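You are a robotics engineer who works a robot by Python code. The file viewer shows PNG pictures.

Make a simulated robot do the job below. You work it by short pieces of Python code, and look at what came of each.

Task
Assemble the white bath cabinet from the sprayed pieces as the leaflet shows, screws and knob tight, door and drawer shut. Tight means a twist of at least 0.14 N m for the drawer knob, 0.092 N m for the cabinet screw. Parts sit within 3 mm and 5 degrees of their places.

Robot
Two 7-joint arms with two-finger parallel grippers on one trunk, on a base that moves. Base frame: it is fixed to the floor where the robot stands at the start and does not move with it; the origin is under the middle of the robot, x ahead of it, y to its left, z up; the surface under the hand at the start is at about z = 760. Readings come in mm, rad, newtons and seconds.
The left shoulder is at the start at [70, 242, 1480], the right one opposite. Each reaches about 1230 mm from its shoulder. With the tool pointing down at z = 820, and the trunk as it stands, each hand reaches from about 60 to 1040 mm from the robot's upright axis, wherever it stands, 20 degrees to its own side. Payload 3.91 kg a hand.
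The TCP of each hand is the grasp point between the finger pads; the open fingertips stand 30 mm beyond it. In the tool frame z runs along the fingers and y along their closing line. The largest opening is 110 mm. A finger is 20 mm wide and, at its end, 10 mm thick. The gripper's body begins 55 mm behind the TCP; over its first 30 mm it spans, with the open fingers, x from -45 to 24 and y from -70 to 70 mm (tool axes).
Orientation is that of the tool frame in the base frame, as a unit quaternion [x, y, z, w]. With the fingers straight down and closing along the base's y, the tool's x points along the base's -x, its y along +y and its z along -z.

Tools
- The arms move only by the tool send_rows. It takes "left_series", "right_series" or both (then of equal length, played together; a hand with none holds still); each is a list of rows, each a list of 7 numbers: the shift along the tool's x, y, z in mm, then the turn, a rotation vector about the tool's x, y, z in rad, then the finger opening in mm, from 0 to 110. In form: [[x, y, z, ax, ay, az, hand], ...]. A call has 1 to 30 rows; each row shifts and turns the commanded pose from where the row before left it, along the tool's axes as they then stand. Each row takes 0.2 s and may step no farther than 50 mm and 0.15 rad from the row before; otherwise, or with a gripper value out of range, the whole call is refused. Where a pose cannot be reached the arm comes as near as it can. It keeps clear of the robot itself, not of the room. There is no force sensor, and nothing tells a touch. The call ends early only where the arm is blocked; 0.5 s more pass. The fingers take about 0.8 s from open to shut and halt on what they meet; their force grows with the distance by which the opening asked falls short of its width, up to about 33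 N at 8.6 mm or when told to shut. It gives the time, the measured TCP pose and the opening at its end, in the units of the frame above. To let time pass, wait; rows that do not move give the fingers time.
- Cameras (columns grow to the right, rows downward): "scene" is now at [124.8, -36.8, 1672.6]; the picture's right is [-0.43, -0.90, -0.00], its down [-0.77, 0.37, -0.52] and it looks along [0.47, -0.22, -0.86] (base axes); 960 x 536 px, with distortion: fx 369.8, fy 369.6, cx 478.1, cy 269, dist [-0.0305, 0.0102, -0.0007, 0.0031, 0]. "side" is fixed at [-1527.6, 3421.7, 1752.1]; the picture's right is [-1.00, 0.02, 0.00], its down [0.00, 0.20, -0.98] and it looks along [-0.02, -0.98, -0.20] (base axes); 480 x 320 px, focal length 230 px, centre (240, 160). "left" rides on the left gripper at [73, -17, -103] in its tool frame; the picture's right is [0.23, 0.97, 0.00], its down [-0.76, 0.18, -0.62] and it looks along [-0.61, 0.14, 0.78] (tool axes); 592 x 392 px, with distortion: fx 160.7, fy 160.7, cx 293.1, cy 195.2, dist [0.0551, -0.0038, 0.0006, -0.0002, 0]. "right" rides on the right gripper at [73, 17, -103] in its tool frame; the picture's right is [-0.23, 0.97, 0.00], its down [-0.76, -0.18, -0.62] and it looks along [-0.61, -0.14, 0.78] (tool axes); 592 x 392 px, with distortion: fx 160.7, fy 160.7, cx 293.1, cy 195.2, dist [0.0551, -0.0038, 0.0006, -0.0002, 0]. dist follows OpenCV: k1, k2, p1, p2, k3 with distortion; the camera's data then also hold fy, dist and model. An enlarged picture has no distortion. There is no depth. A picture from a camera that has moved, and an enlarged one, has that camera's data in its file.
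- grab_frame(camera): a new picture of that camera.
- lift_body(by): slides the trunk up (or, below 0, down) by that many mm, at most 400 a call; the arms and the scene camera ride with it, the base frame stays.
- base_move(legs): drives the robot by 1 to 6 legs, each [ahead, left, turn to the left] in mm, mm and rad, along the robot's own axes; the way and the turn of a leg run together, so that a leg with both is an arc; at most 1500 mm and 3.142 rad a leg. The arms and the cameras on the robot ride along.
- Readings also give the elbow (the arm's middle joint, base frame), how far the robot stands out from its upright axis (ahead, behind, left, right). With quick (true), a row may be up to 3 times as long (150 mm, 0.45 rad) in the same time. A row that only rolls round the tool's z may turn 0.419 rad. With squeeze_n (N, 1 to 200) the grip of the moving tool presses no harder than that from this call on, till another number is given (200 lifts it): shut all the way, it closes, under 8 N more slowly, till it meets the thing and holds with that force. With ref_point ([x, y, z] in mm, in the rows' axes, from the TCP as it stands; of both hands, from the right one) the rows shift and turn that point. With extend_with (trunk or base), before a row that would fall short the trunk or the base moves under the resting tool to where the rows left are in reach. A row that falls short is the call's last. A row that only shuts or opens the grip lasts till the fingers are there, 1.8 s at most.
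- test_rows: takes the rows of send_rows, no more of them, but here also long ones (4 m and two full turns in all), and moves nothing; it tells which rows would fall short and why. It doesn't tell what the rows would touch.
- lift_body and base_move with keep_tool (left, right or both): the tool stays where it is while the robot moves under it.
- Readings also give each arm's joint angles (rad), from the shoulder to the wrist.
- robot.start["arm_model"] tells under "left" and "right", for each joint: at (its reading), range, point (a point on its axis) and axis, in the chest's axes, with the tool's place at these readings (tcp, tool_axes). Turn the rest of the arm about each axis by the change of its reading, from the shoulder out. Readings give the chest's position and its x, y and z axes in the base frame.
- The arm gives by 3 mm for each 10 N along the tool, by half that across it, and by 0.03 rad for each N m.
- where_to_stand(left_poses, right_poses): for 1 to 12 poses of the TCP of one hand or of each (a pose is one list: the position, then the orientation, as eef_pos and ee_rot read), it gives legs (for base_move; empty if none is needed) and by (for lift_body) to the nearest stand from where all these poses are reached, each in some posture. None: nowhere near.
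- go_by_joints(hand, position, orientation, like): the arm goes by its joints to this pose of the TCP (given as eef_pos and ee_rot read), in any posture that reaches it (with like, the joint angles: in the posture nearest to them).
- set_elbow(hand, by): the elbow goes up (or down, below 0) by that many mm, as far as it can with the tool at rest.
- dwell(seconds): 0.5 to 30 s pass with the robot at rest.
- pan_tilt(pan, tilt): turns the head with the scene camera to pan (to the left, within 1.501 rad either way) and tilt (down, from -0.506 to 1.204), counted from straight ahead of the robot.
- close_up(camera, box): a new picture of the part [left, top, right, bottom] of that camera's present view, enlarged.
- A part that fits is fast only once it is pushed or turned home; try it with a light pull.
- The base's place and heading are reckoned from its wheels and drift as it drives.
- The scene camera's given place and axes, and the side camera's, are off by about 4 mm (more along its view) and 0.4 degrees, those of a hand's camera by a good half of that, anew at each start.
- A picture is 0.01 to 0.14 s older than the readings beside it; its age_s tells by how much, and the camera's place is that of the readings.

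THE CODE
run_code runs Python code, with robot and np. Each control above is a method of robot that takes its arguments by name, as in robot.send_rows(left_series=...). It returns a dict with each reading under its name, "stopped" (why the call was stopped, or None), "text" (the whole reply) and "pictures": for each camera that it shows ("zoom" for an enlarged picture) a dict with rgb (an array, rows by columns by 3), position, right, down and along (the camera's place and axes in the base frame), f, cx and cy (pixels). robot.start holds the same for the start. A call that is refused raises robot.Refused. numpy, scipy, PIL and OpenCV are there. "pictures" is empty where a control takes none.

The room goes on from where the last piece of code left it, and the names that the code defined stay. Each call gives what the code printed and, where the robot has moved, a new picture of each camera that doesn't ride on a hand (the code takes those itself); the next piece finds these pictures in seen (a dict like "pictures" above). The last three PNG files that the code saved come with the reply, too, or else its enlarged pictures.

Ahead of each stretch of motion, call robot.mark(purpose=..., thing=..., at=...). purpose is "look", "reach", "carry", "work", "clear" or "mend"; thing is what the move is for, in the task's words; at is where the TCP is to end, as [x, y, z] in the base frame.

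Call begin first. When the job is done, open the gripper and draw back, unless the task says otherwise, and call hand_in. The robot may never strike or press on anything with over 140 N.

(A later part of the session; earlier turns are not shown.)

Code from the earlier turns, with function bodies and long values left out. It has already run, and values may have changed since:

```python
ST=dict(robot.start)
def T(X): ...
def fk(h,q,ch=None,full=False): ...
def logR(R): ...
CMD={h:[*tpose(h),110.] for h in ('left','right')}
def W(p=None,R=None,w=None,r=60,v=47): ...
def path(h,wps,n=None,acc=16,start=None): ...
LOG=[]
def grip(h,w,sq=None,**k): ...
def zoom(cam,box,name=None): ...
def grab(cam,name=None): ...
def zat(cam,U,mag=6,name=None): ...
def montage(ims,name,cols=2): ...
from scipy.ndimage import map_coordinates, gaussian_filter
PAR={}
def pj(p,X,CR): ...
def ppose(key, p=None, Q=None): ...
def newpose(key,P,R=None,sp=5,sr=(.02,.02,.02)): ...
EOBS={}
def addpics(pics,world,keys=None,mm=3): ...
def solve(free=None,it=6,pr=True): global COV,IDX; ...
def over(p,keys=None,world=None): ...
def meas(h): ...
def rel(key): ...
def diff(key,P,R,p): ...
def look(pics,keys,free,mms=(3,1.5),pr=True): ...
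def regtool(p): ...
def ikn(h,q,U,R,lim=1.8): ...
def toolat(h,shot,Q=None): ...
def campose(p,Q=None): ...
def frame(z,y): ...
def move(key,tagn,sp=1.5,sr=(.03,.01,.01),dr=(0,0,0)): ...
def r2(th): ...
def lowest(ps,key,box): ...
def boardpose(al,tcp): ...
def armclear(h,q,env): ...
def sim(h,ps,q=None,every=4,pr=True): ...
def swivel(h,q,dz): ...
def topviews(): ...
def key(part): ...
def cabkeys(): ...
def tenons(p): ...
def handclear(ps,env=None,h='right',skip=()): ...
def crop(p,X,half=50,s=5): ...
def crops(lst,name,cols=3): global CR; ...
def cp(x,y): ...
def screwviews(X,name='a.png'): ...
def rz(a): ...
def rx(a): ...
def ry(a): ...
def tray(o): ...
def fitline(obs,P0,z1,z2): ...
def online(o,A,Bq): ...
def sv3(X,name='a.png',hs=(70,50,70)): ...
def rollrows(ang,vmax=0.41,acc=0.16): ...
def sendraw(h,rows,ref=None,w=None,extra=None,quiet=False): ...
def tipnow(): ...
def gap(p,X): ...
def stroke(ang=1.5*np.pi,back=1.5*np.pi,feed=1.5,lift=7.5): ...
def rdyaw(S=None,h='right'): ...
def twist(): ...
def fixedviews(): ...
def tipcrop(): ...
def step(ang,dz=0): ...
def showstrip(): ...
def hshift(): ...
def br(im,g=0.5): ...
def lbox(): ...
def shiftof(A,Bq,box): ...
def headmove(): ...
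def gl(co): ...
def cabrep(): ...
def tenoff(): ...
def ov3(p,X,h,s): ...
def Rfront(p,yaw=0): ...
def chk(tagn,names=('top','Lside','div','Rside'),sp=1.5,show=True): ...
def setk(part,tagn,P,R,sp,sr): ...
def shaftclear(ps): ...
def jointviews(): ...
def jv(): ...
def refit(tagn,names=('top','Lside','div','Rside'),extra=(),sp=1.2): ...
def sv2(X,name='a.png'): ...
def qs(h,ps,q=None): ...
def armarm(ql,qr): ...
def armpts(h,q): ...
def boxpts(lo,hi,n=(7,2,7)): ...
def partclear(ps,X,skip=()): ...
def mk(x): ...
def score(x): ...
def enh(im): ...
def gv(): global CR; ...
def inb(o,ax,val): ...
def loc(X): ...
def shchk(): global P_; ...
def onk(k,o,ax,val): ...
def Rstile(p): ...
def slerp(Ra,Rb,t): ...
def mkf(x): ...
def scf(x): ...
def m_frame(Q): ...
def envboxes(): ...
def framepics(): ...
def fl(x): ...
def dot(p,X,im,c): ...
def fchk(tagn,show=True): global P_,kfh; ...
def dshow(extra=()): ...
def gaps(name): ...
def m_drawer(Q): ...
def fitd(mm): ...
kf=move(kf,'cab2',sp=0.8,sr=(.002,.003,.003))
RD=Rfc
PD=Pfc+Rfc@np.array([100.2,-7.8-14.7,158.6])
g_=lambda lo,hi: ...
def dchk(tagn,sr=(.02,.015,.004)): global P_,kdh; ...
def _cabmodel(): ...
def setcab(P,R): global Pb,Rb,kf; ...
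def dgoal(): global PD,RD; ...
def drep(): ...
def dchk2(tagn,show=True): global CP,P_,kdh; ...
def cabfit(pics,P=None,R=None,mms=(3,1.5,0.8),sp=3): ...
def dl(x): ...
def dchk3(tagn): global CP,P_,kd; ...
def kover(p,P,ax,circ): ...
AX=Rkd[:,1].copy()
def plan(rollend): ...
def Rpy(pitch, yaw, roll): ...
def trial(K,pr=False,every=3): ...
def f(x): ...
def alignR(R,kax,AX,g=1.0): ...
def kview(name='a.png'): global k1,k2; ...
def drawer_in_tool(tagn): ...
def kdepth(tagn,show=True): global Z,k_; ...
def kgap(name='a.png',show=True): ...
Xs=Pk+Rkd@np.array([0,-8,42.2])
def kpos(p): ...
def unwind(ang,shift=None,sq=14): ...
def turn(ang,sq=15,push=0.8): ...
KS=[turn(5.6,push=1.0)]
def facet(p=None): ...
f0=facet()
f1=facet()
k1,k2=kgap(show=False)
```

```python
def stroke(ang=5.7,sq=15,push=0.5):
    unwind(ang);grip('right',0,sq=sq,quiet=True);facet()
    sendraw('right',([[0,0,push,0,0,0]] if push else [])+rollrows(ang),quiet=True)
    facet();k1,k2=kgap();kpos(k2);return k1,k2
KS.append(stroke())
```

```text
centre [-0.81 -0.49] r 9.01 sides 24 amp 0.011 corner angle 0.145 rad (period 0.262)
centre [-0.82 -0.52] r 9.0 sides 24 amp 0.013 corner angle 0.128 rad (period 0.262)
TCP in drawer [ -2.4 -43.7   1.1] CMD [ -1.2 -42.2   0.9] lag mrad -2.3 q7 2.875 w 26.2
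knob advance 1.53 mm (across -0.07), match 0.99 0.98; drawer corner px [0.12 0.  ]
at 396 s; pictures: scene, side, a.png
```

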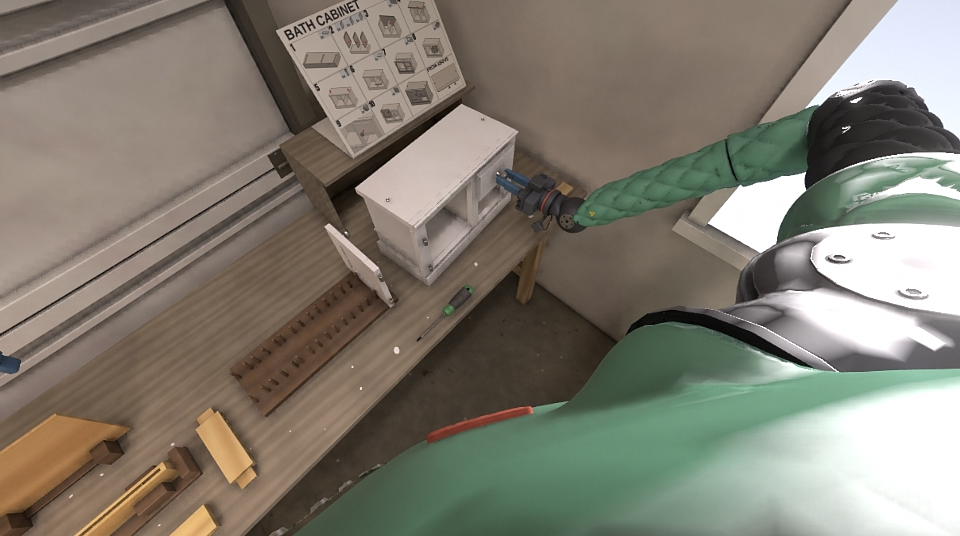

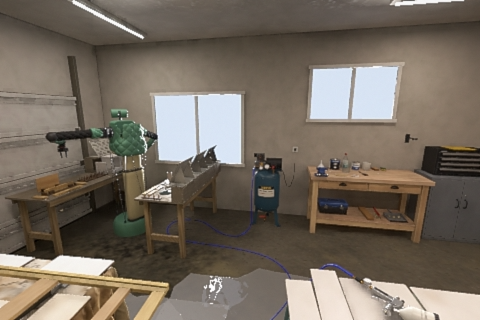

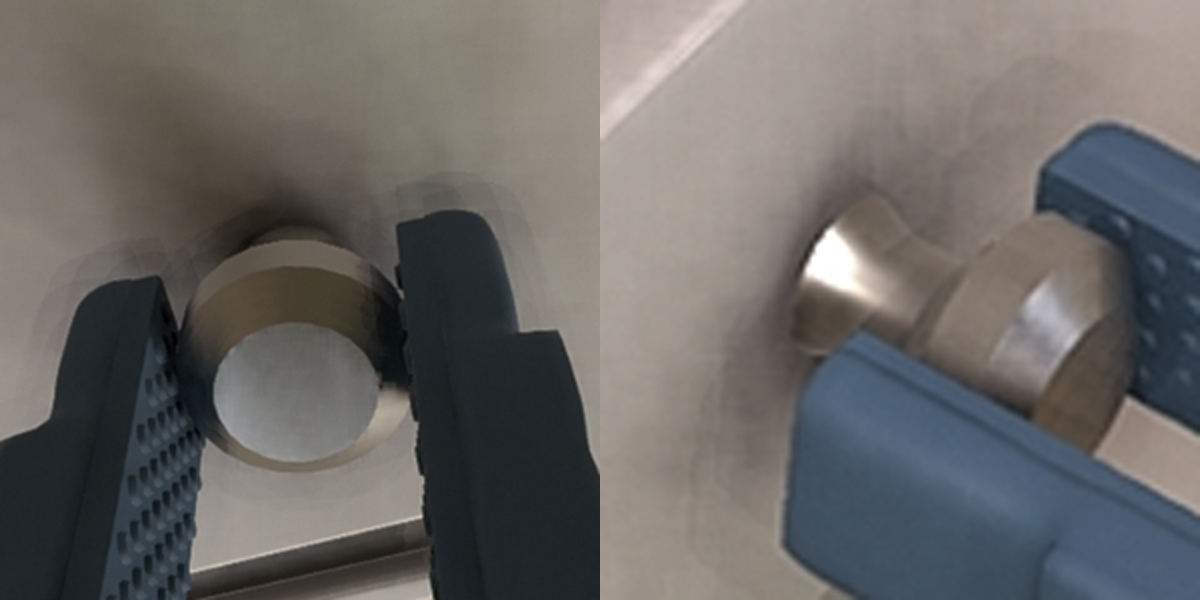

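```python
KS.append(stroke(push=0.3))
```

```text
centre [-1.65 -0.69] r 9.08 sides 24 amp 0.011 corner angle 0.058 rad (period 0.262)
centre [-1.58 -0.64] r 9.08 sides 24 amp 0.012 corner angle 0.053 rad (period 0.262)
TCP in drawer [ -0.9 -42.1   1.1] CMD [ -1.2 -41.9   0.9] lag mrad -2.8 q7 2.876 w 25.7
knob advance 1.84 mm (across -0.17), match 0.98 0.97; drawer corner px [ 2.38 -0.75]
at 405 s; pictures: scene, side, a.png
```

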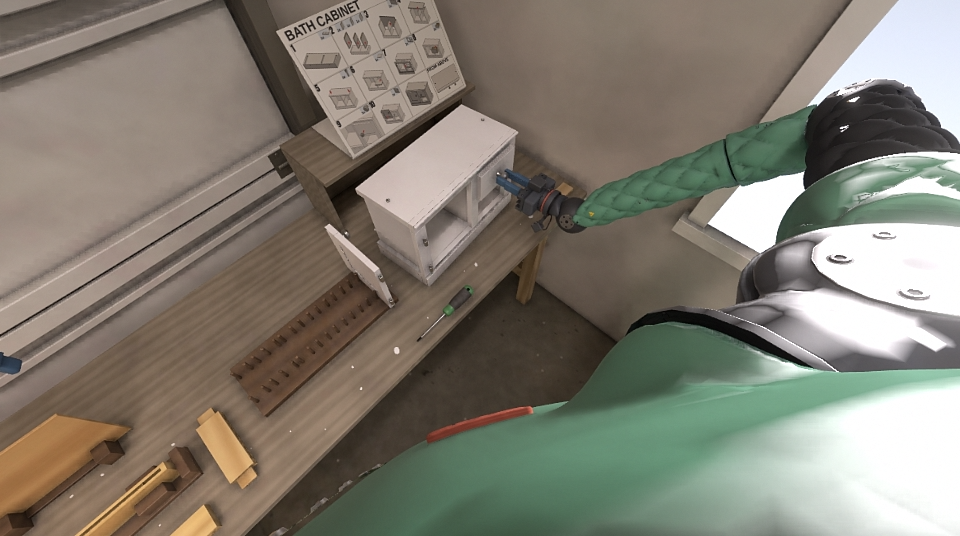

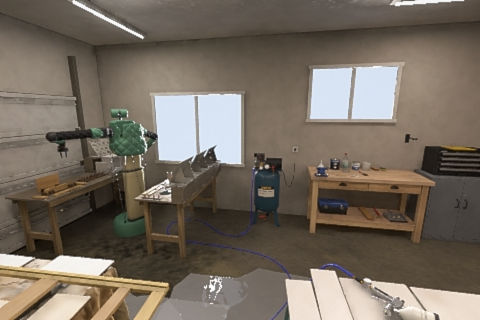

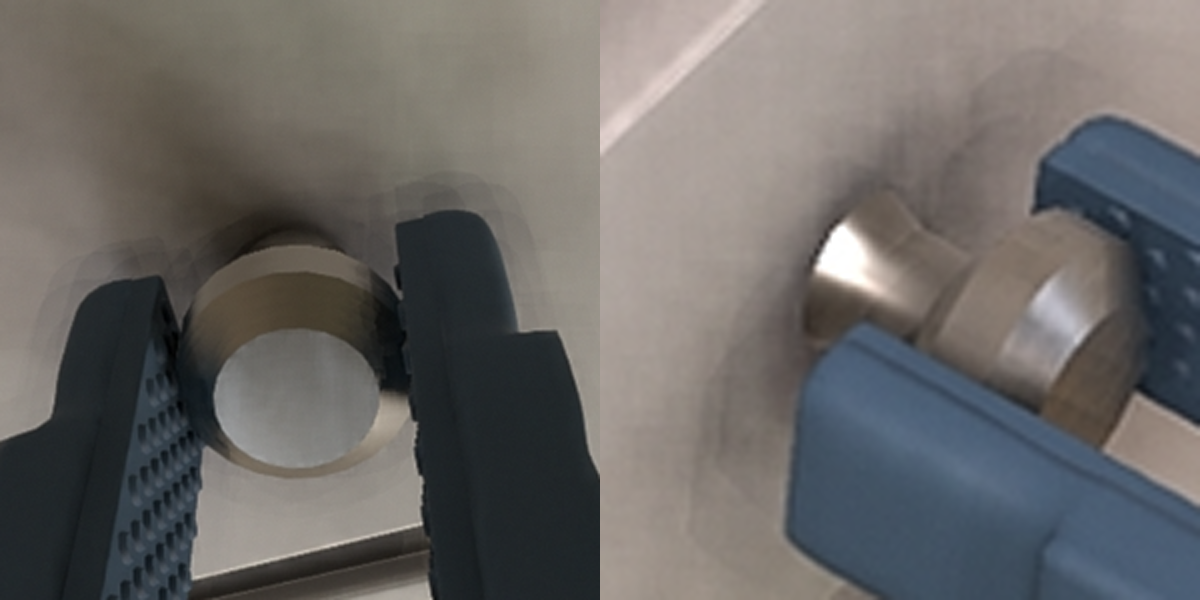

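```python
KS.append(stroke(push=0.4))
```

```text
centre [-1.67 -0.6 ] r 9.09 sides 24 amp 0.010 corner angle 0.237 rad (period 0.262)
centre [-2.03 -0.6 ] r 9.05 sides 24 amp 0.014 corner angle 0.255 rad (period 0.262)
TCP in drawer [ -0.7 -42.    0.7] CMD [ -1.2 -41.5   0.9] lag mrad -5.0 q7 2.882 w 25.8
knob advance 2.81 mm (across -0.28), match 0.97 0.96; drawer corner px [ 3.62 -1.5 ]
at 415 s; pictures: scene, side, a.png
```

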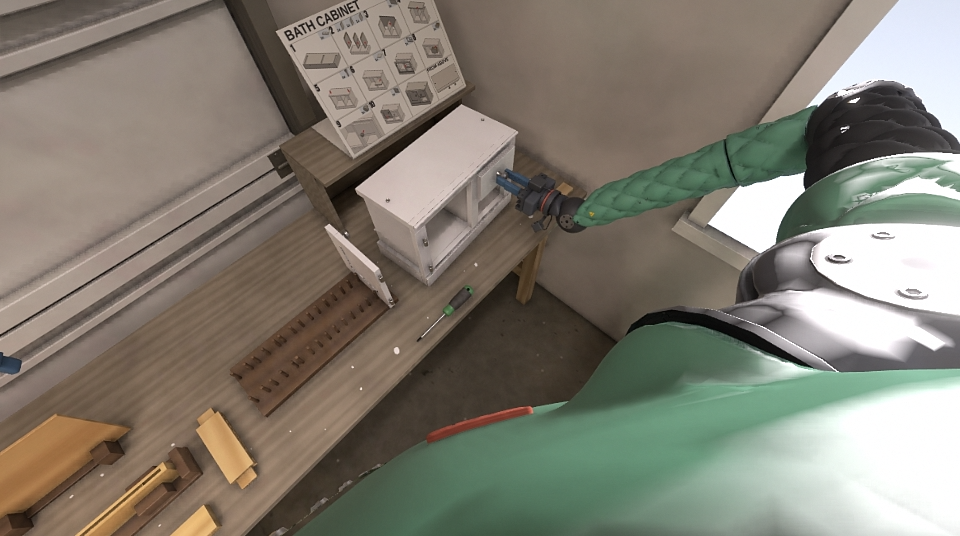

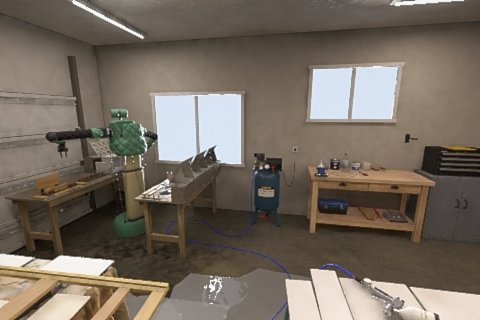

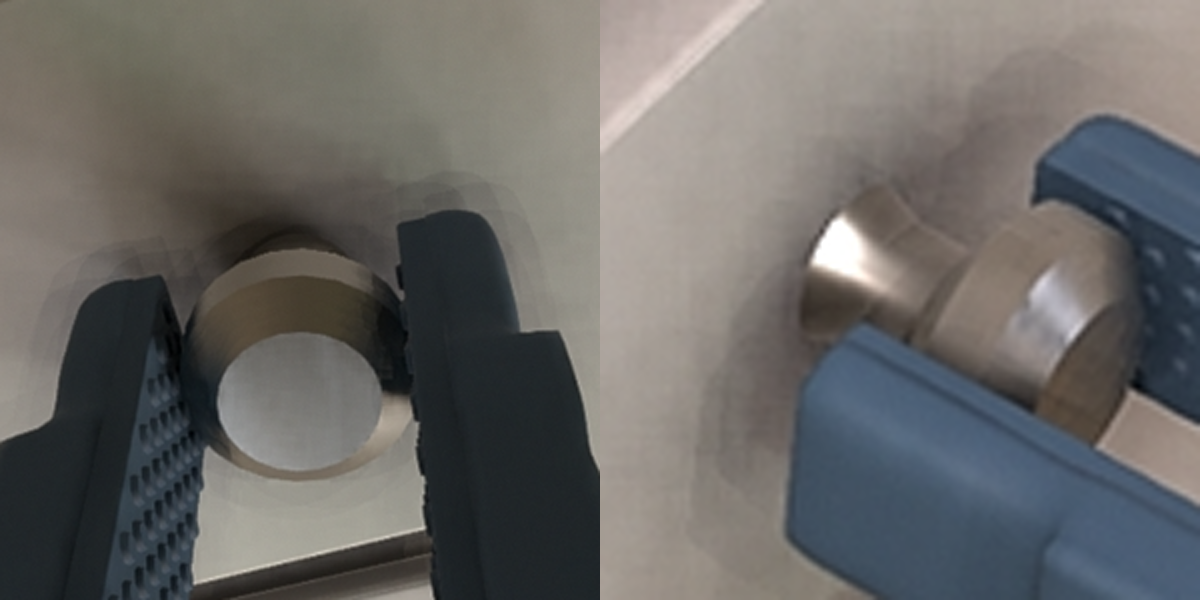

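```python
def stroke(back,ang,sq=15,push=0.0,ref=(-0.8,0,30)):
    unwind(back);grip('right',0,sq=sq,quiet=True);facet()
    sendraw('right',([[0,0,push,0,0,0]] if push else [])+rollrows(ang),ref=ref,quiet=True)
    facet();k1,k2=kgap();kpos(k2);return k1,k2
KS.append(stroke(5.7,5.55))
def dtilt():
    p=zat('scene',Xs,6);regtool(p);k=setk('drawer','t%d'%len(LOG),*ppose(key('drawer')),1.5,(.005,.02,.005));look([p],[k],[k],mms=(2.5,1.2,0.7),pr=False);diff(k,PD,RD,p);return p
p=dtilt();kd=key('drawer')
```

```text
centre [-1.64 -0.58] r 9.08 sides 24 amp 0.009 corner angle 0.190 rad (period 0.262)
centre [-1.64 -0.64] r 9.05 sides 24 amp 0.014 corner angle 0.104 rad (period 0.262)
TCP in drawer [ -0.5 -42.2   1. ] CMD [ -0.6 -41.5   0.8] lag mrad -5.0 q7 2.726 w 25.7
knob advance 3.05 mm (across -0.34), match 0.98 0.98; drawer corner px [ 3.25 -1.5 ]
part - goal [-0.15 -1.35  0.84] mrad [ 2.5  0.7 -3.4]
at 424 s; pictures: scene, side, a.png
```

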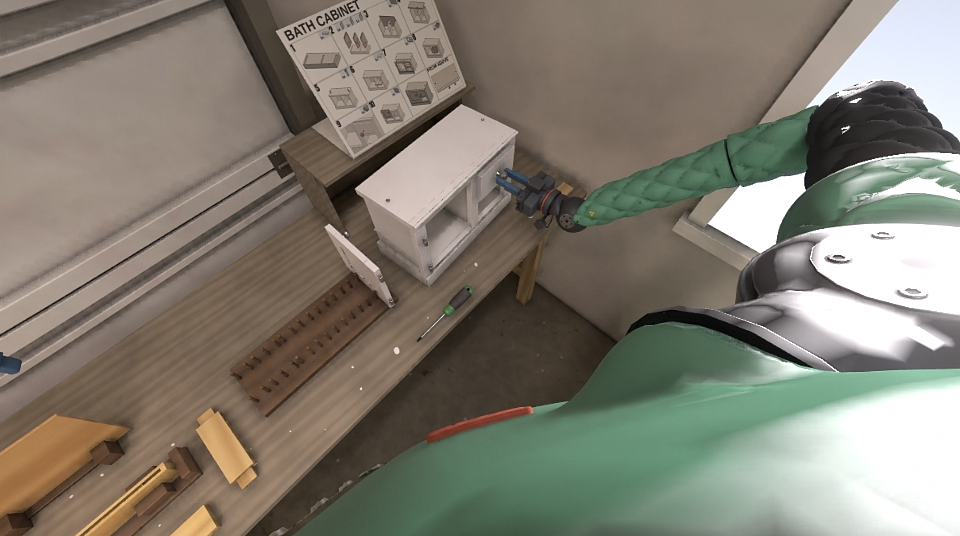

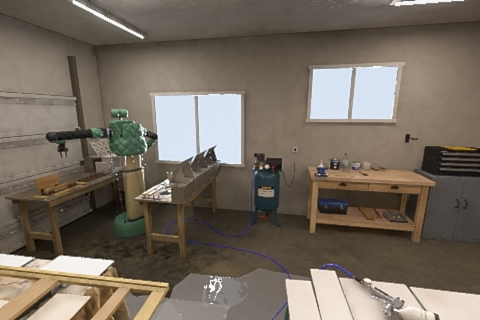

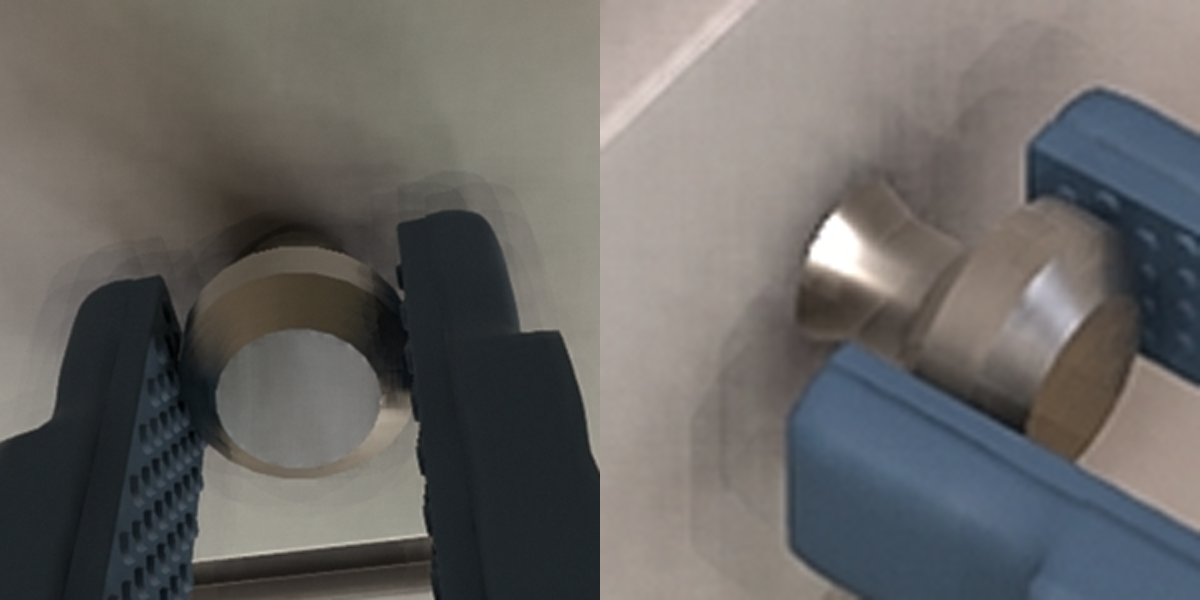

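```python
def rolllag():
    grab('right');U,R=meas('right');P,Rc=ppose(key('base'));k='cab@right%d'%len(LOG)
    newpose(k,R.T@(P-U),R.T@Rc,sp=2,sr=(.01,)*3)
    Z=[zoom('right',b) for b in ([0,0,296,196],[296,0,592,196],[0,120,296,316],[296,120,592,316])]
    w=[k,key('drawer')]
    for mm in (3,1.5,0.8): addpics(Z,w,[k],mm=mm);solve([k],it=3,pr=False)
    p,r=rel(k);Rt=Rc@r.T;l=1000*logR(CMD['right'][1].T@Rt)
    print('lag by edges',l.round(1),'by pose',round(1000*logR(CMD['right'][1].T@R)[2],1),'q7',ST['right_joint angles'][6],'w',ST['right_width']);return Z,k
Z,k_=rolllag();facet()
grip('right',0,sq=26,quiet=True);rolllag();facet()
sendraw('right',[[0,0,0,0,0,0.05]]*2,ref=(-0.8,0,30),quiet=True);rolllag();facet()
montage([over(z,[k_]) for z in Z],'a.png',2)
```

```text
lag by edges [-2.9 11.8 -7.9] by pose -5.0 q7 2.726 w 25.7
centre [-1.64 -0.64] r 9.05 sides 24 amp 0.015 corner angle 0.104 rad (period 0.262)
lag by edges [-4.2  8.5 -2.6] by pose -0.1 q7 2.735 w 25.5
centre [-1.66 -0.63] r 9.04 sides 24 amp 0.015 corner angle 0.099 rad (period 0.262)
lag by edges [ -0.9  11.2 -11.9] by pose -9.2 q7 2.817 w 25.6
centre [-1.67 -0.63] r 9.06 sides 24 amp 0.015 corner angle 0.011 rad (period 0.262)
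at 425 s; pictures: scene, side, a.png
```

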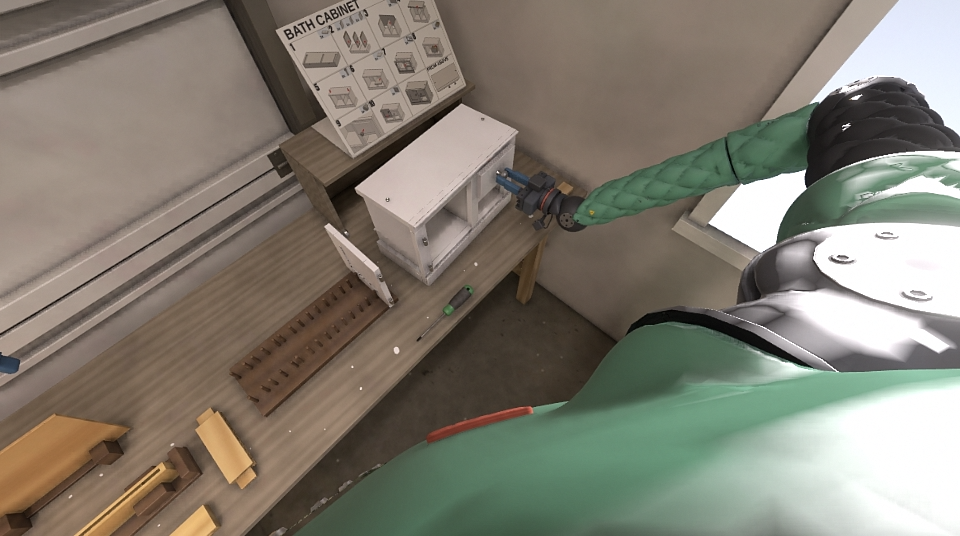

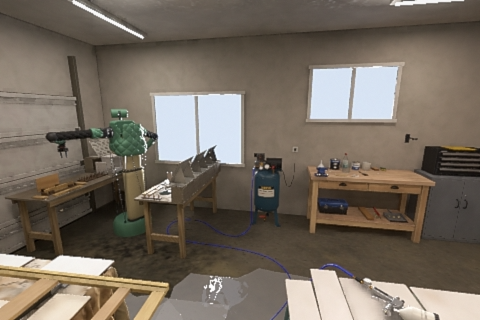

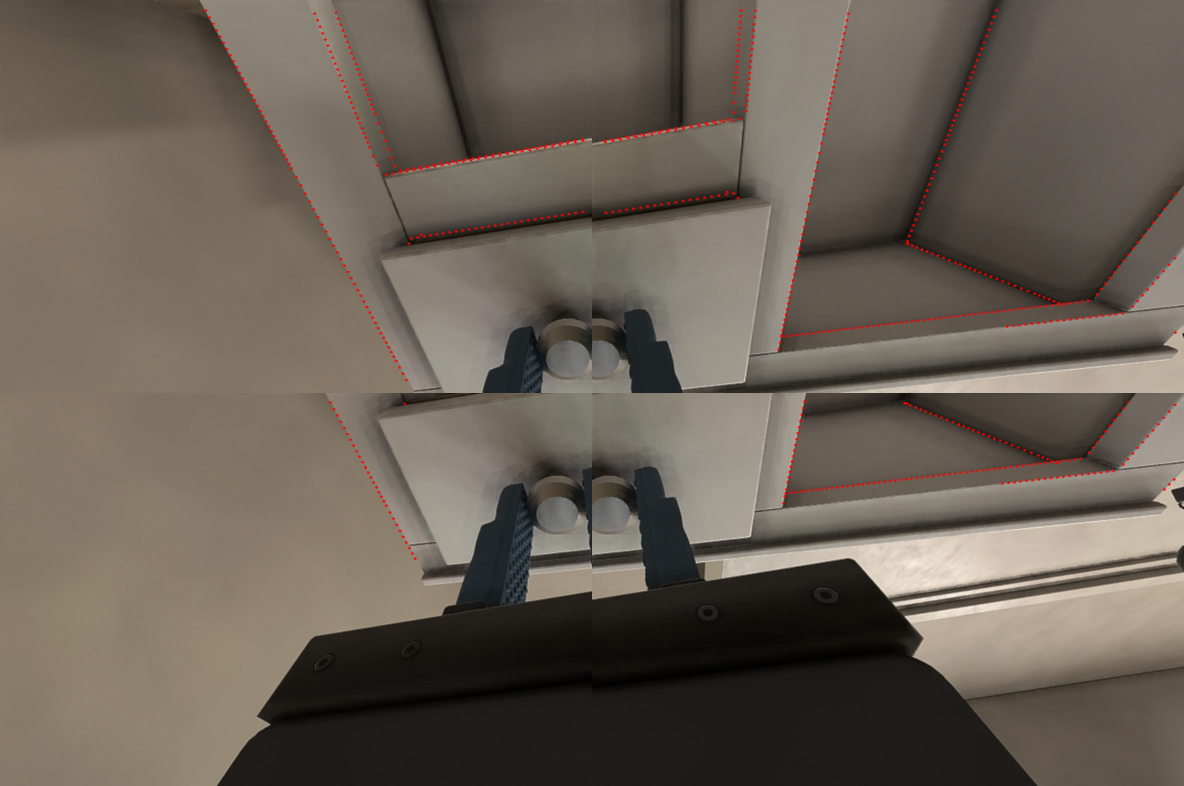

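```python
Pfc,Rfc=ppose(kf);kdo=key('door');Pdo,Rdo=ppose(kdo);print(Pdo,Rdo.round(3))
h1=zat('scene',Pfc+Rfc@np.array([-183,-18,150.]),6);h2=zat('scene',Pdo+Rdo@np.array([-60,0,100.]),6);regtool(h1);regtool(h2)
HP=[zat('scene',X_,5) for X_ in ([620,-200,1000],[640,-480,1020],[560,-220,820])]
cabfit(HP+[h1]);Pfc,Rfc=ppose(kf)
DP=[h2,zat('scene',Pdo+Rdo@np.array([50,0,130.]),6)]
kdo=move(kdo,'rack3',sp=1,sr=(.01,.002,.005));look(DP,[kdo],[kdo],mms=(2,1,0.7));Pdo,Rdo=ppose(kdo);print(Pdo,logR(Rdo))
crops([(h1,Pfc+Rfc@np.array([-183,-18,200.]),50,6),(h1,Pfc+Rfc@np.array([-183,-18,80.]),50,6),(h2,Pdo+Rdo@np.array([-102,-3,160.]),50,6),(h2,Pdo+Rdo@np.array([-102,-3,35.]),50,6)],'a.png',2)
montage([over(p,[kdo]) for p in DP],'b.png',2)
```

```text
[652.32 -57.61 778.49] [[ 1.    0.01  0.  ]
 [-0.01  1.    0.  ]
 [-0.   -0.    1.  ]]
n 890 median 0.35 >3: 0.0
cab [ 573.6 -364.3  812.4] mrad [-0.  -0.1 81.1] moved [17.6 -6.6  0. ]
n 1019 median 0.32 >3: 0.0
[652.1  -56.9  778.17] [ 0.  0. -0.]
at 425 s; pictures: a.png, b.png
```

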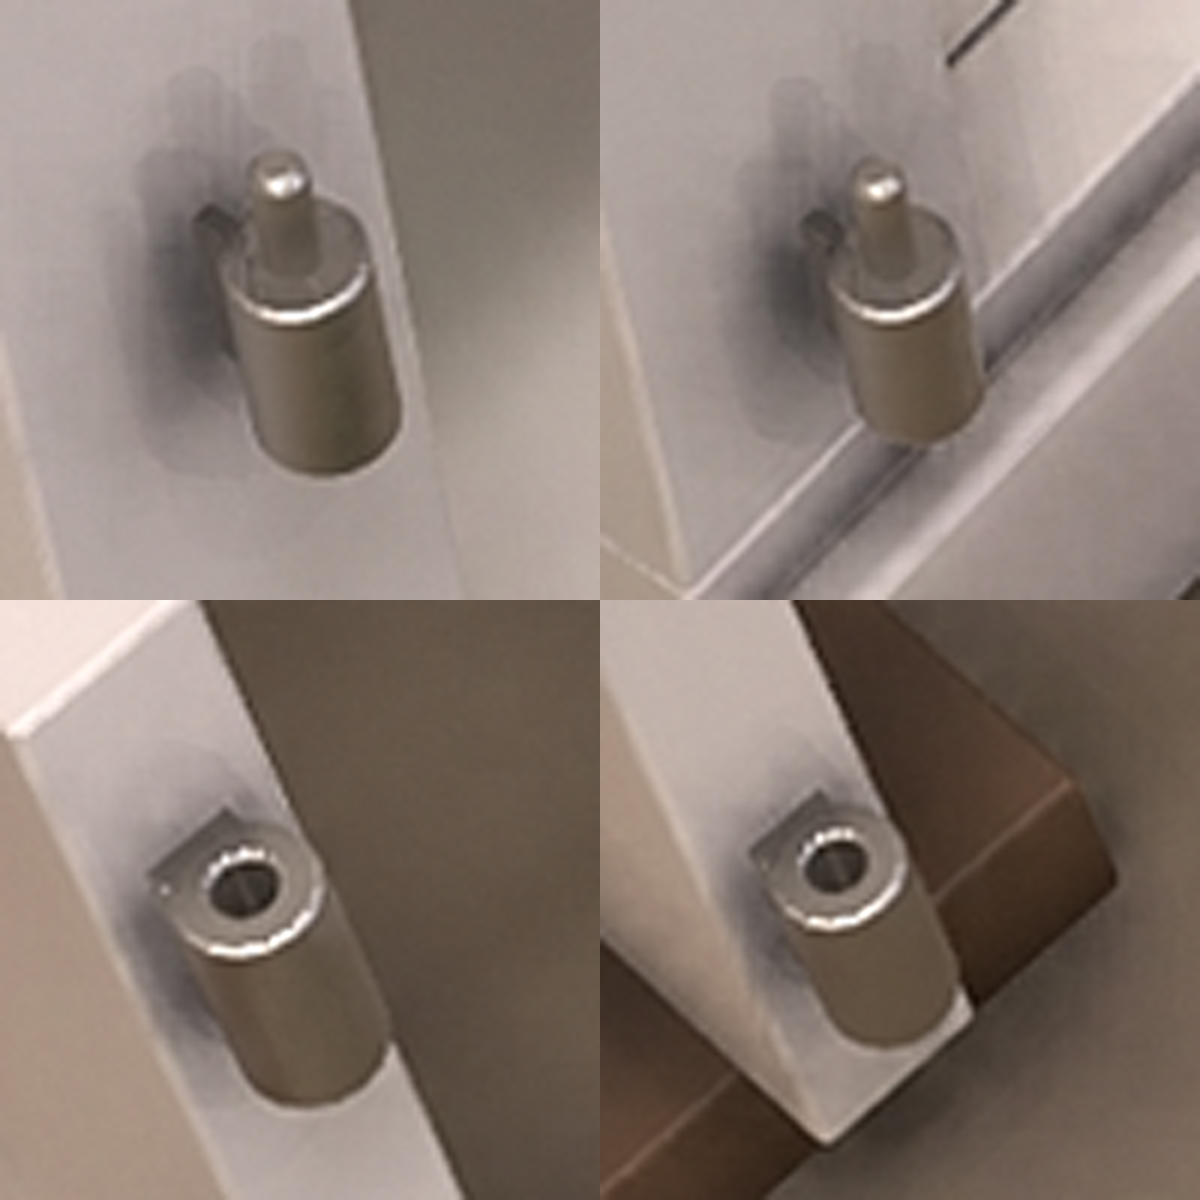

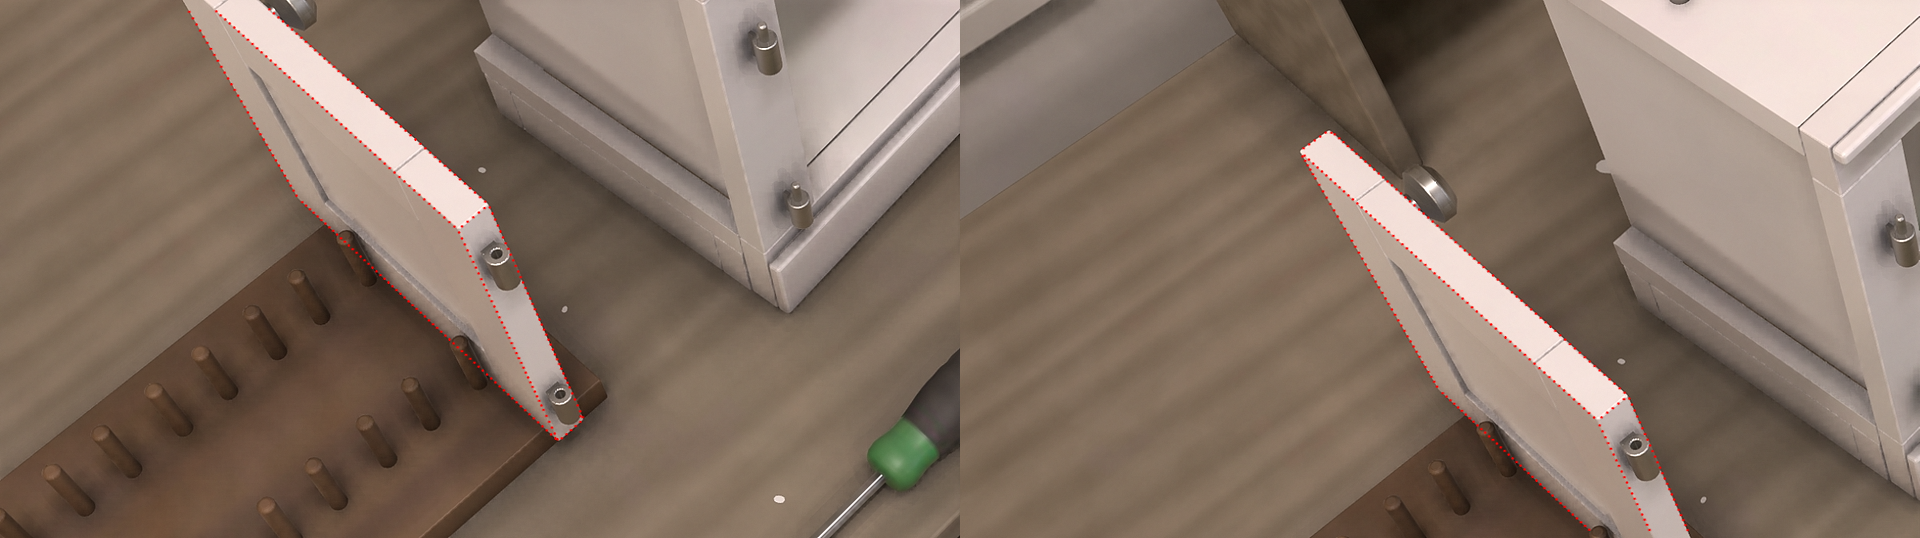

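```python
def views(part,X):
    out=[];seen_=set()
    for (i,k),o in EOBS.items():
        if not k.startswith(part+'@') or k not in PAR: continue
        p=o[0]
        try: P,R=ppose(k,p)
        except Exception: continue
        CRp=campose(p);uv,z=pj(p,P+R@np.array(X,float),CRp);H,Wd=p['rgb'].shape[:2]
        if z>0 and 25<uv[0]<Wd-25 and 25<uv[1]<H-25:
            d=(CRp[0]-P)@R-X;out.append((p['shot'],p['cam'],k,(d/np.linalg.norm(d)).round(2),round(p['f']/z,2),p))
    return out
VF=views('frame',[-183,-18,200.]);VF2=views('frame',[-183,-18,80.]);VD=views('door',[-102,0,160.]);VD2=views('door',[-102,0,35.])
for nm,V in (('FU',VF),('FL',VF2),('DU',VD),('DL',VD2)):
    print(nm);last=None
    for j,v in enumerate(V): print(' ',j,v[:5])
```

```text
FU
  0 (132, 'scene', 'frame@rack3', array([-0.45, -0.23,  0.86]), np.float64(2.71))
  1 (132, 'scene', 'frame@rack3', array([-0.45, -0.23,  0.86]), np.float64(2.73))
  2 (133, 'right', 'frame@rack3', array([ 0.71, -0.68,  0.2 ]), np.float64(2.7))
  3 (133, 'scene', 'frame@rack3', array([-0.45, -0.23,  0.87]), np.float64(2.18))
  4 (135, 'scene', 'frame@right', array([-0.45, -0.23,  0.87]), np.float64(2.72))
  5 (135, 'scene', 'frame@right', array([-0.45, -0.23,  0.87]), np.float64(2.72))
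  6 (136, 'scene', 'frame@rightb', array([-0.32, -0.46,  0.83]), np.float64(2.19))
  7 (136, 'scene', 'frame@rightb', array([-0.32, -0.46,  0.83]), np.float64(2.19))
  8 (137, 'scene', 'frame@rightc', array([-0.33, -0.47,  0.82]), np.float64(2.59))
  9 (137, 'scene', 'frame@rightc', array([-0.33, -0.47,  0.82]), np.float64(2.59))
  10 (138, 'scene', 'frame@rightd', array([-0.32, -0.48,  0.81]), np.float64(2.56))
  11 (138, 'scene', 'frame@rightd', array([-0.32, -0.48,  0.81]), np.float64(2.57))
  12 (139, 'scene', 'frame@righte', array([-0.32, -0.49,  0.81]), np.float64(2.56))
  13 (139, 'scene', 'frame@righte', array([-0.32, -0.49,  0.81]), np.float64(2.56))
  14 (143, 'scene', 'frame@cab2', array([-0.32, -0.49,  0.81]), np.float64(2.55))
  15 (143, 'scene', 'frame@cab2', array([-0.32, -0.49,  0.81]), np.float64(2.56))
FL
  0 (132, 'scene', 'frame@rack3', array([-0.4 , -0.21,  0.89]), np.float64(2.34))
  1 (132, 'scene', 'frame@rack3', array([-0.4 , -0.21,  0.89]), np.float64(2.36))
  2 (132, 'left', 'frame@rack3', array([0.59, 0.31, 0.75]), np.float64(0.82))
  3 (135, 'scene', 'frame@right', array([-0.4, -0.2,  0.9]), np.float64(2.35))
  4 (135, 'scene', 'frame@right', array([-0.4, -0.2,  0.9]), np.float64(2.34))
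  5 (136, 'scene', 'frame@rightb', array([-0.28, -0.41,  0.87]), np.float64(1.95))
  6 (136, 'scene', 'frame@rightb', array([-0.28, -0.41,  0.87]), np.float64(1.95))
  7 (137, 'scene', 'frame@rightc', array([-0.29, -0.42,  0.86]), np.float64(2.31))
  8 (138, 'scene', 'frame@rightd', array([-0.29, -0.43,  0.85]), np.float64(2.3))
  9 (139, 'scene', 'frame@righte', array([-0.29, -0.44,  0.85]), np.float64(2.29))
  10 (143, 'scene', 'frame@cab2', array([-0.29, -0.44,  0.85]), np.float64(2.29))
DU
  0 (0, 'scene', 'door@rack', array([-0.5 ,  0.05,  0.87]), np.float64(2.6))
  1 (0, 'scene', 'door@rack', array([-0.5 ,  0.05,  0.87]), np.float64(2.6))
  2 (1, 'scene', 'door@rack', array([-0.5 ,  0.05,  0.86]), np.float64(2.59))
  3 (1, 'scene', 'door@rack', array([-0.5 ,  0.05,  0.86]), np.float64(2.63))
  4 (3, 'scene', 'door@rack', array([-0.5 ,  0.05,  0.86]), np.float64(2.6))
  5 (10, 'scene', 'door@rack', array([-0.5 ,  0.05,  0.87]), np.float64(2.63))
  6 (10, 'scene', 'door@rack', array([-0.5 ,  0.05,  0.87]), np.float64(2.59))
  7 (12, 'scene', 'door@rack', array([-0.5 ,  0.05,  0.87]), np.float64(2.6))
  8 (16, 'scene', 'door@rack', array([-0.5 ,  0.05,  0.87]), np.float64(2.63))
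  9 (16, 'scene', 'door@rack', array([-0.5 ,  0.05,  0.87]), np.float64(2.61))
  10 (18, 'scene', 'door@rack', array([-0.51,  0.18,  0.84]), np.float64(2.17))
  11 (18, 'scene', 'door@rack', array([-0.51,  0.18,  0.84]), np.float64(2.16))
  12 (18, 'left', 'door@rack', array([ 0.02, -0.36,  0.93]), np.float64(1.58))
  13 (18, 'left', 'door@rack', array([ 0.02, -0.36,  0.93]), np.float64(1.96))
  14 (19, 'scene', 'door@rack', array([-0.51,  0.19,  0.84]), np.float64(2.61))
  15 (19, 'scene', 'door@rack', array([-0.51,  0.19,  0.84]), np.float64(2.57))
  16 (21, 'scene', 'door@rack', array([-0.51,  0.19,  0.84]), np.float64(2.58))
  17 (37, 'left', 'door@rack', array([-0.61,  0.79,  0.03]), np.float64(1.62))
  18 (41, 'left', 'door@rack', array([0.33, 0.57, 0.75]), np.float64(0.67))
  19 (41, 'left', 'door@rack', array([0.33, 0.57, 0.75]), np.float64(0.66))
  20 (42, 'left', 'door@rack', array([0.32, 0.56, 0.76]), np.float64(0.72))
  21 (48, 'left', 'door@rack', array([0.39, 0.5 , 0.77]), np.float64(1.11))
  22 (48, 'left', 'door@rack', array([0.39, 0.5 , 0.77]), np.float64(1.4))
  23 (124, 'scene', 'door@rack2', array([-0.51,  0.19,  0.84]), np.float64(2.59))
  24 (124, 'right', 'door@rack2', array([0.15, 0.45, 0.88]), np.float64(3.92))
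  25 (124, 'scene', 'door@rack2', array([-0.51,  0.19,  0.84]), np.float64(2.62))
  26 (186, 'scene', 'door@rack3', array([-0.51,  0.18,  0.84]), np.float64(2.6))
  27 (186, 'scene', 'door@rack3', array([-0.51,  0.18,  0.84]), np.float64(2.58))
DL
  0 (0, 'scene', 'door@rack', array([-0.44,  0.05,  0.9 ]), np.float64(2.3))
  1 (0, 'right', 'door@rack', array([-0.07, -0.79,  0.6 ]), np.float64(1.13))
  2 (1, 'scene', 'door@rack', array([-0.44,  0.05,  0.9 ]), np.float64(2.3))
  3 (3, 'scene', 'door@rack', array([-0.44,  0.05,  0.9 ]), np.float64(2.31))
  4 (10, 'right', 'door@rack', array([-0.07, -0.79,  0.6 ]), np.float64(1.32))
  5 (12, 'scene', 'door@rack', array([-0.44,  0.05,  0.9 ]), np.float64(2.31))
  6 (16, 'scene', 'door@rack', array([-0.44,  0.04,  0.9 ]), np.float64(2.31))
  7 (16, 'right', 'door@rack', array([-0.07, -0.8 ,  0.6 ]), np.float64(1.59))
  8 (18, 'scene', 'door@rack', array([-0.45,  0.16,  0.88]), np.float64(1.93))
  9 (18, 'scene', 'door@rack', array([-0.45,  0.16,  0.88]), np.float64(1.92))
  10 (18, 'left', 'door@rack', array([ 0.02, -0.25,  0.97]), np.float64(1.08))
  11 (18, 'left', 'door@rack', array([ 0.02, -0.25,  0.97]), np.float64(1.35))
  12 (19, 'scene', 'door@rack', array([-0.45,  0.17,  0.88]), np.float64(2.28))
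  13 (19, 'right', 'door@rack', array([0.06, 0.35, 0.93]), np.float64(1.89))
  14 (21, 'right', 'door@rack', array([0.08, 0.43, 0.9 ]), np.float64(2.06))
  15 (21, 'scene', 'door@rack', array([-0.45,  0.17,  0.88]), np.float64(2.29))
  16 (37, 'left', 'door@rack', array([-0.58,  0.75,  0.31]), np.float64(1.25))
  17 (40, 'left', 'door@rack', array([-0.41,  0.82,  0.39]), np.float64(1.53))
  18 (41, 'left', 'door@rack', array([0.28, 0.49, 0.83]), np.float64(0.55))
  19 (41, 'left', 'door@rack', array([0.28, 0.49, 0.83]), np.float64(0.54))
  20 (42, 'left', 'door@rack', array([0.27, 0.47, 0.84]), np.float64(0.65))
  21 (124, 'scene', 'door@rack2', array([-0.45,  0.17,  0.88]), np.float64(2.3))
  22 (124, 'right', 'door@rack2', array([0.09, 0.26, 0.96]), np.float64(2.03))
  23 (124, 'scene', 'door@rack2', array([-0.45,  0.17,  0.88]), np.float64(2.32))
  24 (186, 'scene', 'door@rack3', array([-0.46,  0.16,  0.87]), np.float64(2.31))
at 425 s; pictures: none, as the robot has not moved
```

```python
def vc(v,X,hf=50,s=5):
    p,k=v[5],v[2];P,R=ppose(k,p);return (p,P+R@np.array(X,float),hf,s)
SEL=[(VF[1],[-183,-18,200.]),(VF[2],[-183,-18,200.]),(VF[14],[-183,-18,200.]),(VF2[1],[-183,-18,80.]),(VF2[10],[-183,-18,80.]),
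     (VD[24],[-102,0,158.]),(VD[17],[-102,0,158.]),(VD[26],[-102,0,158.]),(VD[13],[-102,0,158.]),(VD2[7],[-102,0,32.]),(VD2[17],[-102,0,32.]),(VD2[24],[-102,0,32.])]
crops([vc(v,X,45,5) for v,X in SEL],'a.png',4)
```

```text
at 425 s; pictures: a.png
```

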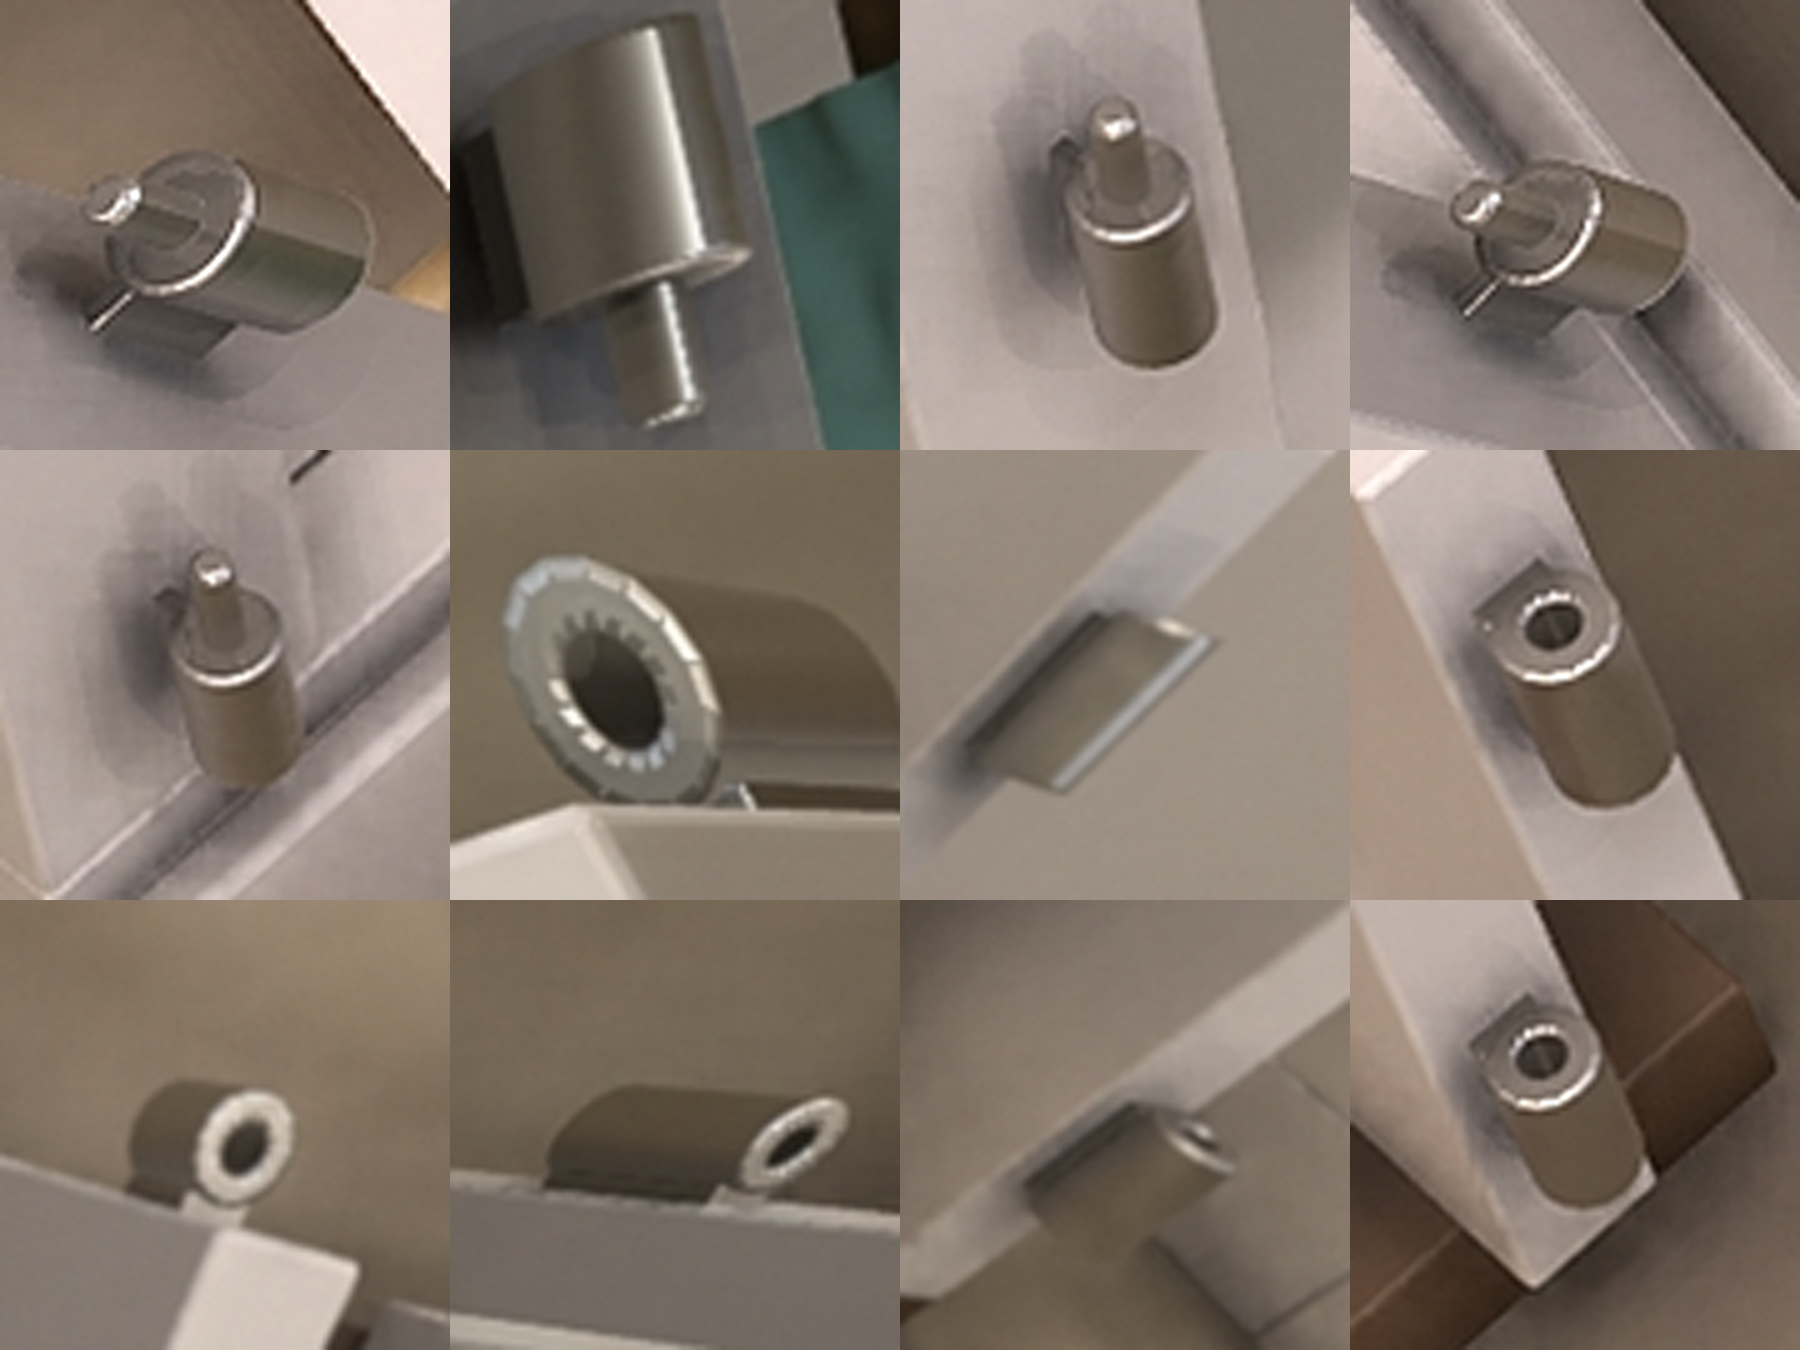

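```python
def ltri(*pts):
    A=np.zeros((3,3));b=np.zeros(3);rs=[]
    for x,y in pts:
        i=int(y//450)*4+int(x//450);k=SEL[i][0][2];o=cp(x,y);P,R=ppose(k,o[0]);a,d=tray(o);a=(a-P)@R;d=d@R;d/=np.linalg.norm(d);M=np.eye(3)-np.outer(d,d);A+=M;b+=M@a;rs.append((a,M))
    X=np.linalg.solve(A,b);return X.round(1),[round(float(np.linalg.norm(M@(X-a))),2) for a,M in rs]
print('FU tip',ltri((108,200),(663,415),(1112,118)))
print('FU top',ltri((180,223),(641,283),(1131,187)))
print('FU bot',ltri((303,260),(595,55),(1154,315)))
print('FL tip',ltri((1474,204),(212,569)))
print('FL top',ltri((1542,226),(229,637)))
print('DU top',ltri((613,686),(1165,628),(1553,625),(244,1148)))
print('DU bot',ltri((1015,770),(1613,752)))
print('DL top',ltri((795,1143),(1198,1138),(1543,1057)))
print('DL bot',ltri((600,1130),(1592,1160)))
```

```text
FU tip (array([-181.5,  -16.6,  212.8]), [0.07, 0.47, 0.44])
FU top (array([-181.5,  -16.7,  202.9]), [0.23, 0.13, 0.26])
FU bot (array([-181.7,  -16.7,  185.5]), [0.1, 0.04, 0.06])
FL tip (array([-181.4,  -16.5,   94.1]), [0.13, 0.13])
FL top (array([-181.4,  -16.4,   82. ]), [0.45, 0.45])
DU top (array([-101. ,   -0.1,  164.1]), [0.41, 0.22, 0.14, 0.21])
DU bot (array([-100.9,    0.1,  145.1]), [0.58, 0.58])
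DL top (array([-101.3,    0.1,   44.2]), [0.2, 0.21, 0.18])
DL bot (array([-101.2,   -0.1,   24.5]), [0.43, 0.43])
at 425 s; pictures: none, as the robot has not moved
```

```python
HF=np.array([-181.5,-16.6,202.9]);HD=np.array([-101.1,0,145.1])
def doorat(theta,lift=0.0):
    Pfc,Rfc=ppose(kf);R=Rfc@rz(-theta);return Pfc+Rfc@HF+[0,0,lift]-R@HD,R
GL=np.array([-18,0,185-7.]);RL=frame([0,0,-1],[0,1,0]);print(RL.round(1))
Gdo=Pdo+Rdo@GL;Rgo=Rdo@RL
U0,R0_=meas('right')
def Rpy2(pitch,yaw): return rz(yaw)@ry(-pitch)@RL
def chk(ps,q=None,skip=(),pr=False):
    q=np.array(ST['right_joint angles'] if q is None else q);Q=[q]
    for b in ps: q,e=ikn('right',q,b[0],b[1]);Q.append(q)
    Q=np.array(Q);_,c,e,m=sim('right',ps,q=Q[0],pr=pr,every=3)
    print(len(ps),'end',q.round(2),'elb',T(fk('right',q,full=True)[2])[3].round(),'clear',c,'err',round(e,3),'max step',np.abs(np.diff(Q,axis=0)).max(0).round(2),'min|q6|',np.abs(Q[:,5]).min().round(2),'margin',round(m,2),handclear(ps[2:],skip=skip));return q
for ym in (0.0,-0.2):
    wps=[W(U0-AX*45,R0_,44,v=25,r=20),W([470,-330,1030],Rpy2(0.95,ym),44,r=80),W([570,-120,1090],Rpy2(0.25,ym/2),44,r=60),W(Gdo+[0,0,62],Rgo,40,v=40)]
    ps=path('right',wps,start=[U0,R0_,44]);q=chk(ps)
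ps2=path('right',[W(Gdo,Rgo,36)],start=ps[-1]);q=chk(ps2,q,skip=('door',))
for th in (0.7,0.95):
    P,R=doorat(th,16);Uh=P+R@GL;Rh=R@RL
    ps3=path('right',[W(Gdo+[0,0,55],Rgo,r=20),W([500,-60,1020],rz(-0.8)@Rgo,r=60),W([440,-200,1020],rz(-1.9)@Rgo,r=40),W(Uh,Rh)],start=ps2[-1]);print(th,Uh.round());chk(ps3,q,skip=('door',))
```

```text
[[-1.  0.  0.]
 [ 0.  1.  0.]
 [ 0.  0. -1.]]
20 end [ 1.57  0.39 -2.09  1.82  1.43 -1.06  1.1 ] elb [ 395. -423. 1462.] clear 29 err 0.001 max step [0.1  0.09 0.06 0.09 0.31 0.11 0.26] min|q6| 0.59 margin 0.19 (5, 'frame@c8', 9)
20 end [ 1.46  0.44 -1.95  1.82  1.35 -1.19  1.08] elb [ 374. -441. 1409.] clear 33 err 0.001 max step [0.07 0.08 0.03 0.1  0.29 0.08 0.23] min|q6| 0.71 margin 0.19 (2, 'frame@c8', 9)
4 end [ 1.39  0.42 -1.98  1.75  1.29 -1.13  1.07] elb [ 377. -428. 1373.] clear 92 err 0.0 max step [0.03 0.01 0.01 0.03 0.02 0.02 0.  ] min|q6| 1.13 margin 0.59 (43, 'top@c8', 0)
0.7 [ 487. -255. 1013.]
21 end [ 1.17  0.95 -1.65  2.07  1.16 -1.33  3.  ] elb [ 123. -578. 1343.] clear 60 err 0.001 max step [0.09 0.04 0.12 0.05 0.03 0.05 0.16] min|q6| 1.13 margin 0.0 (23, 'frame@c8', 18)
0.95 [ 472. -241. 1014.]
22 end [ 0.43  0.76 -0.75  2.11  0.87 -1.8   3.  ] elb [  32. -476. 1121.] clear 64 err 0.001 max step [0.34 0.1  0.4  0.05 0.09 0.18 0.16] min|q6| 1.13 margin 0.0 (41, 'frame@c8', 11)
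at 425 s; pictures: none, as the robot has not moved
```

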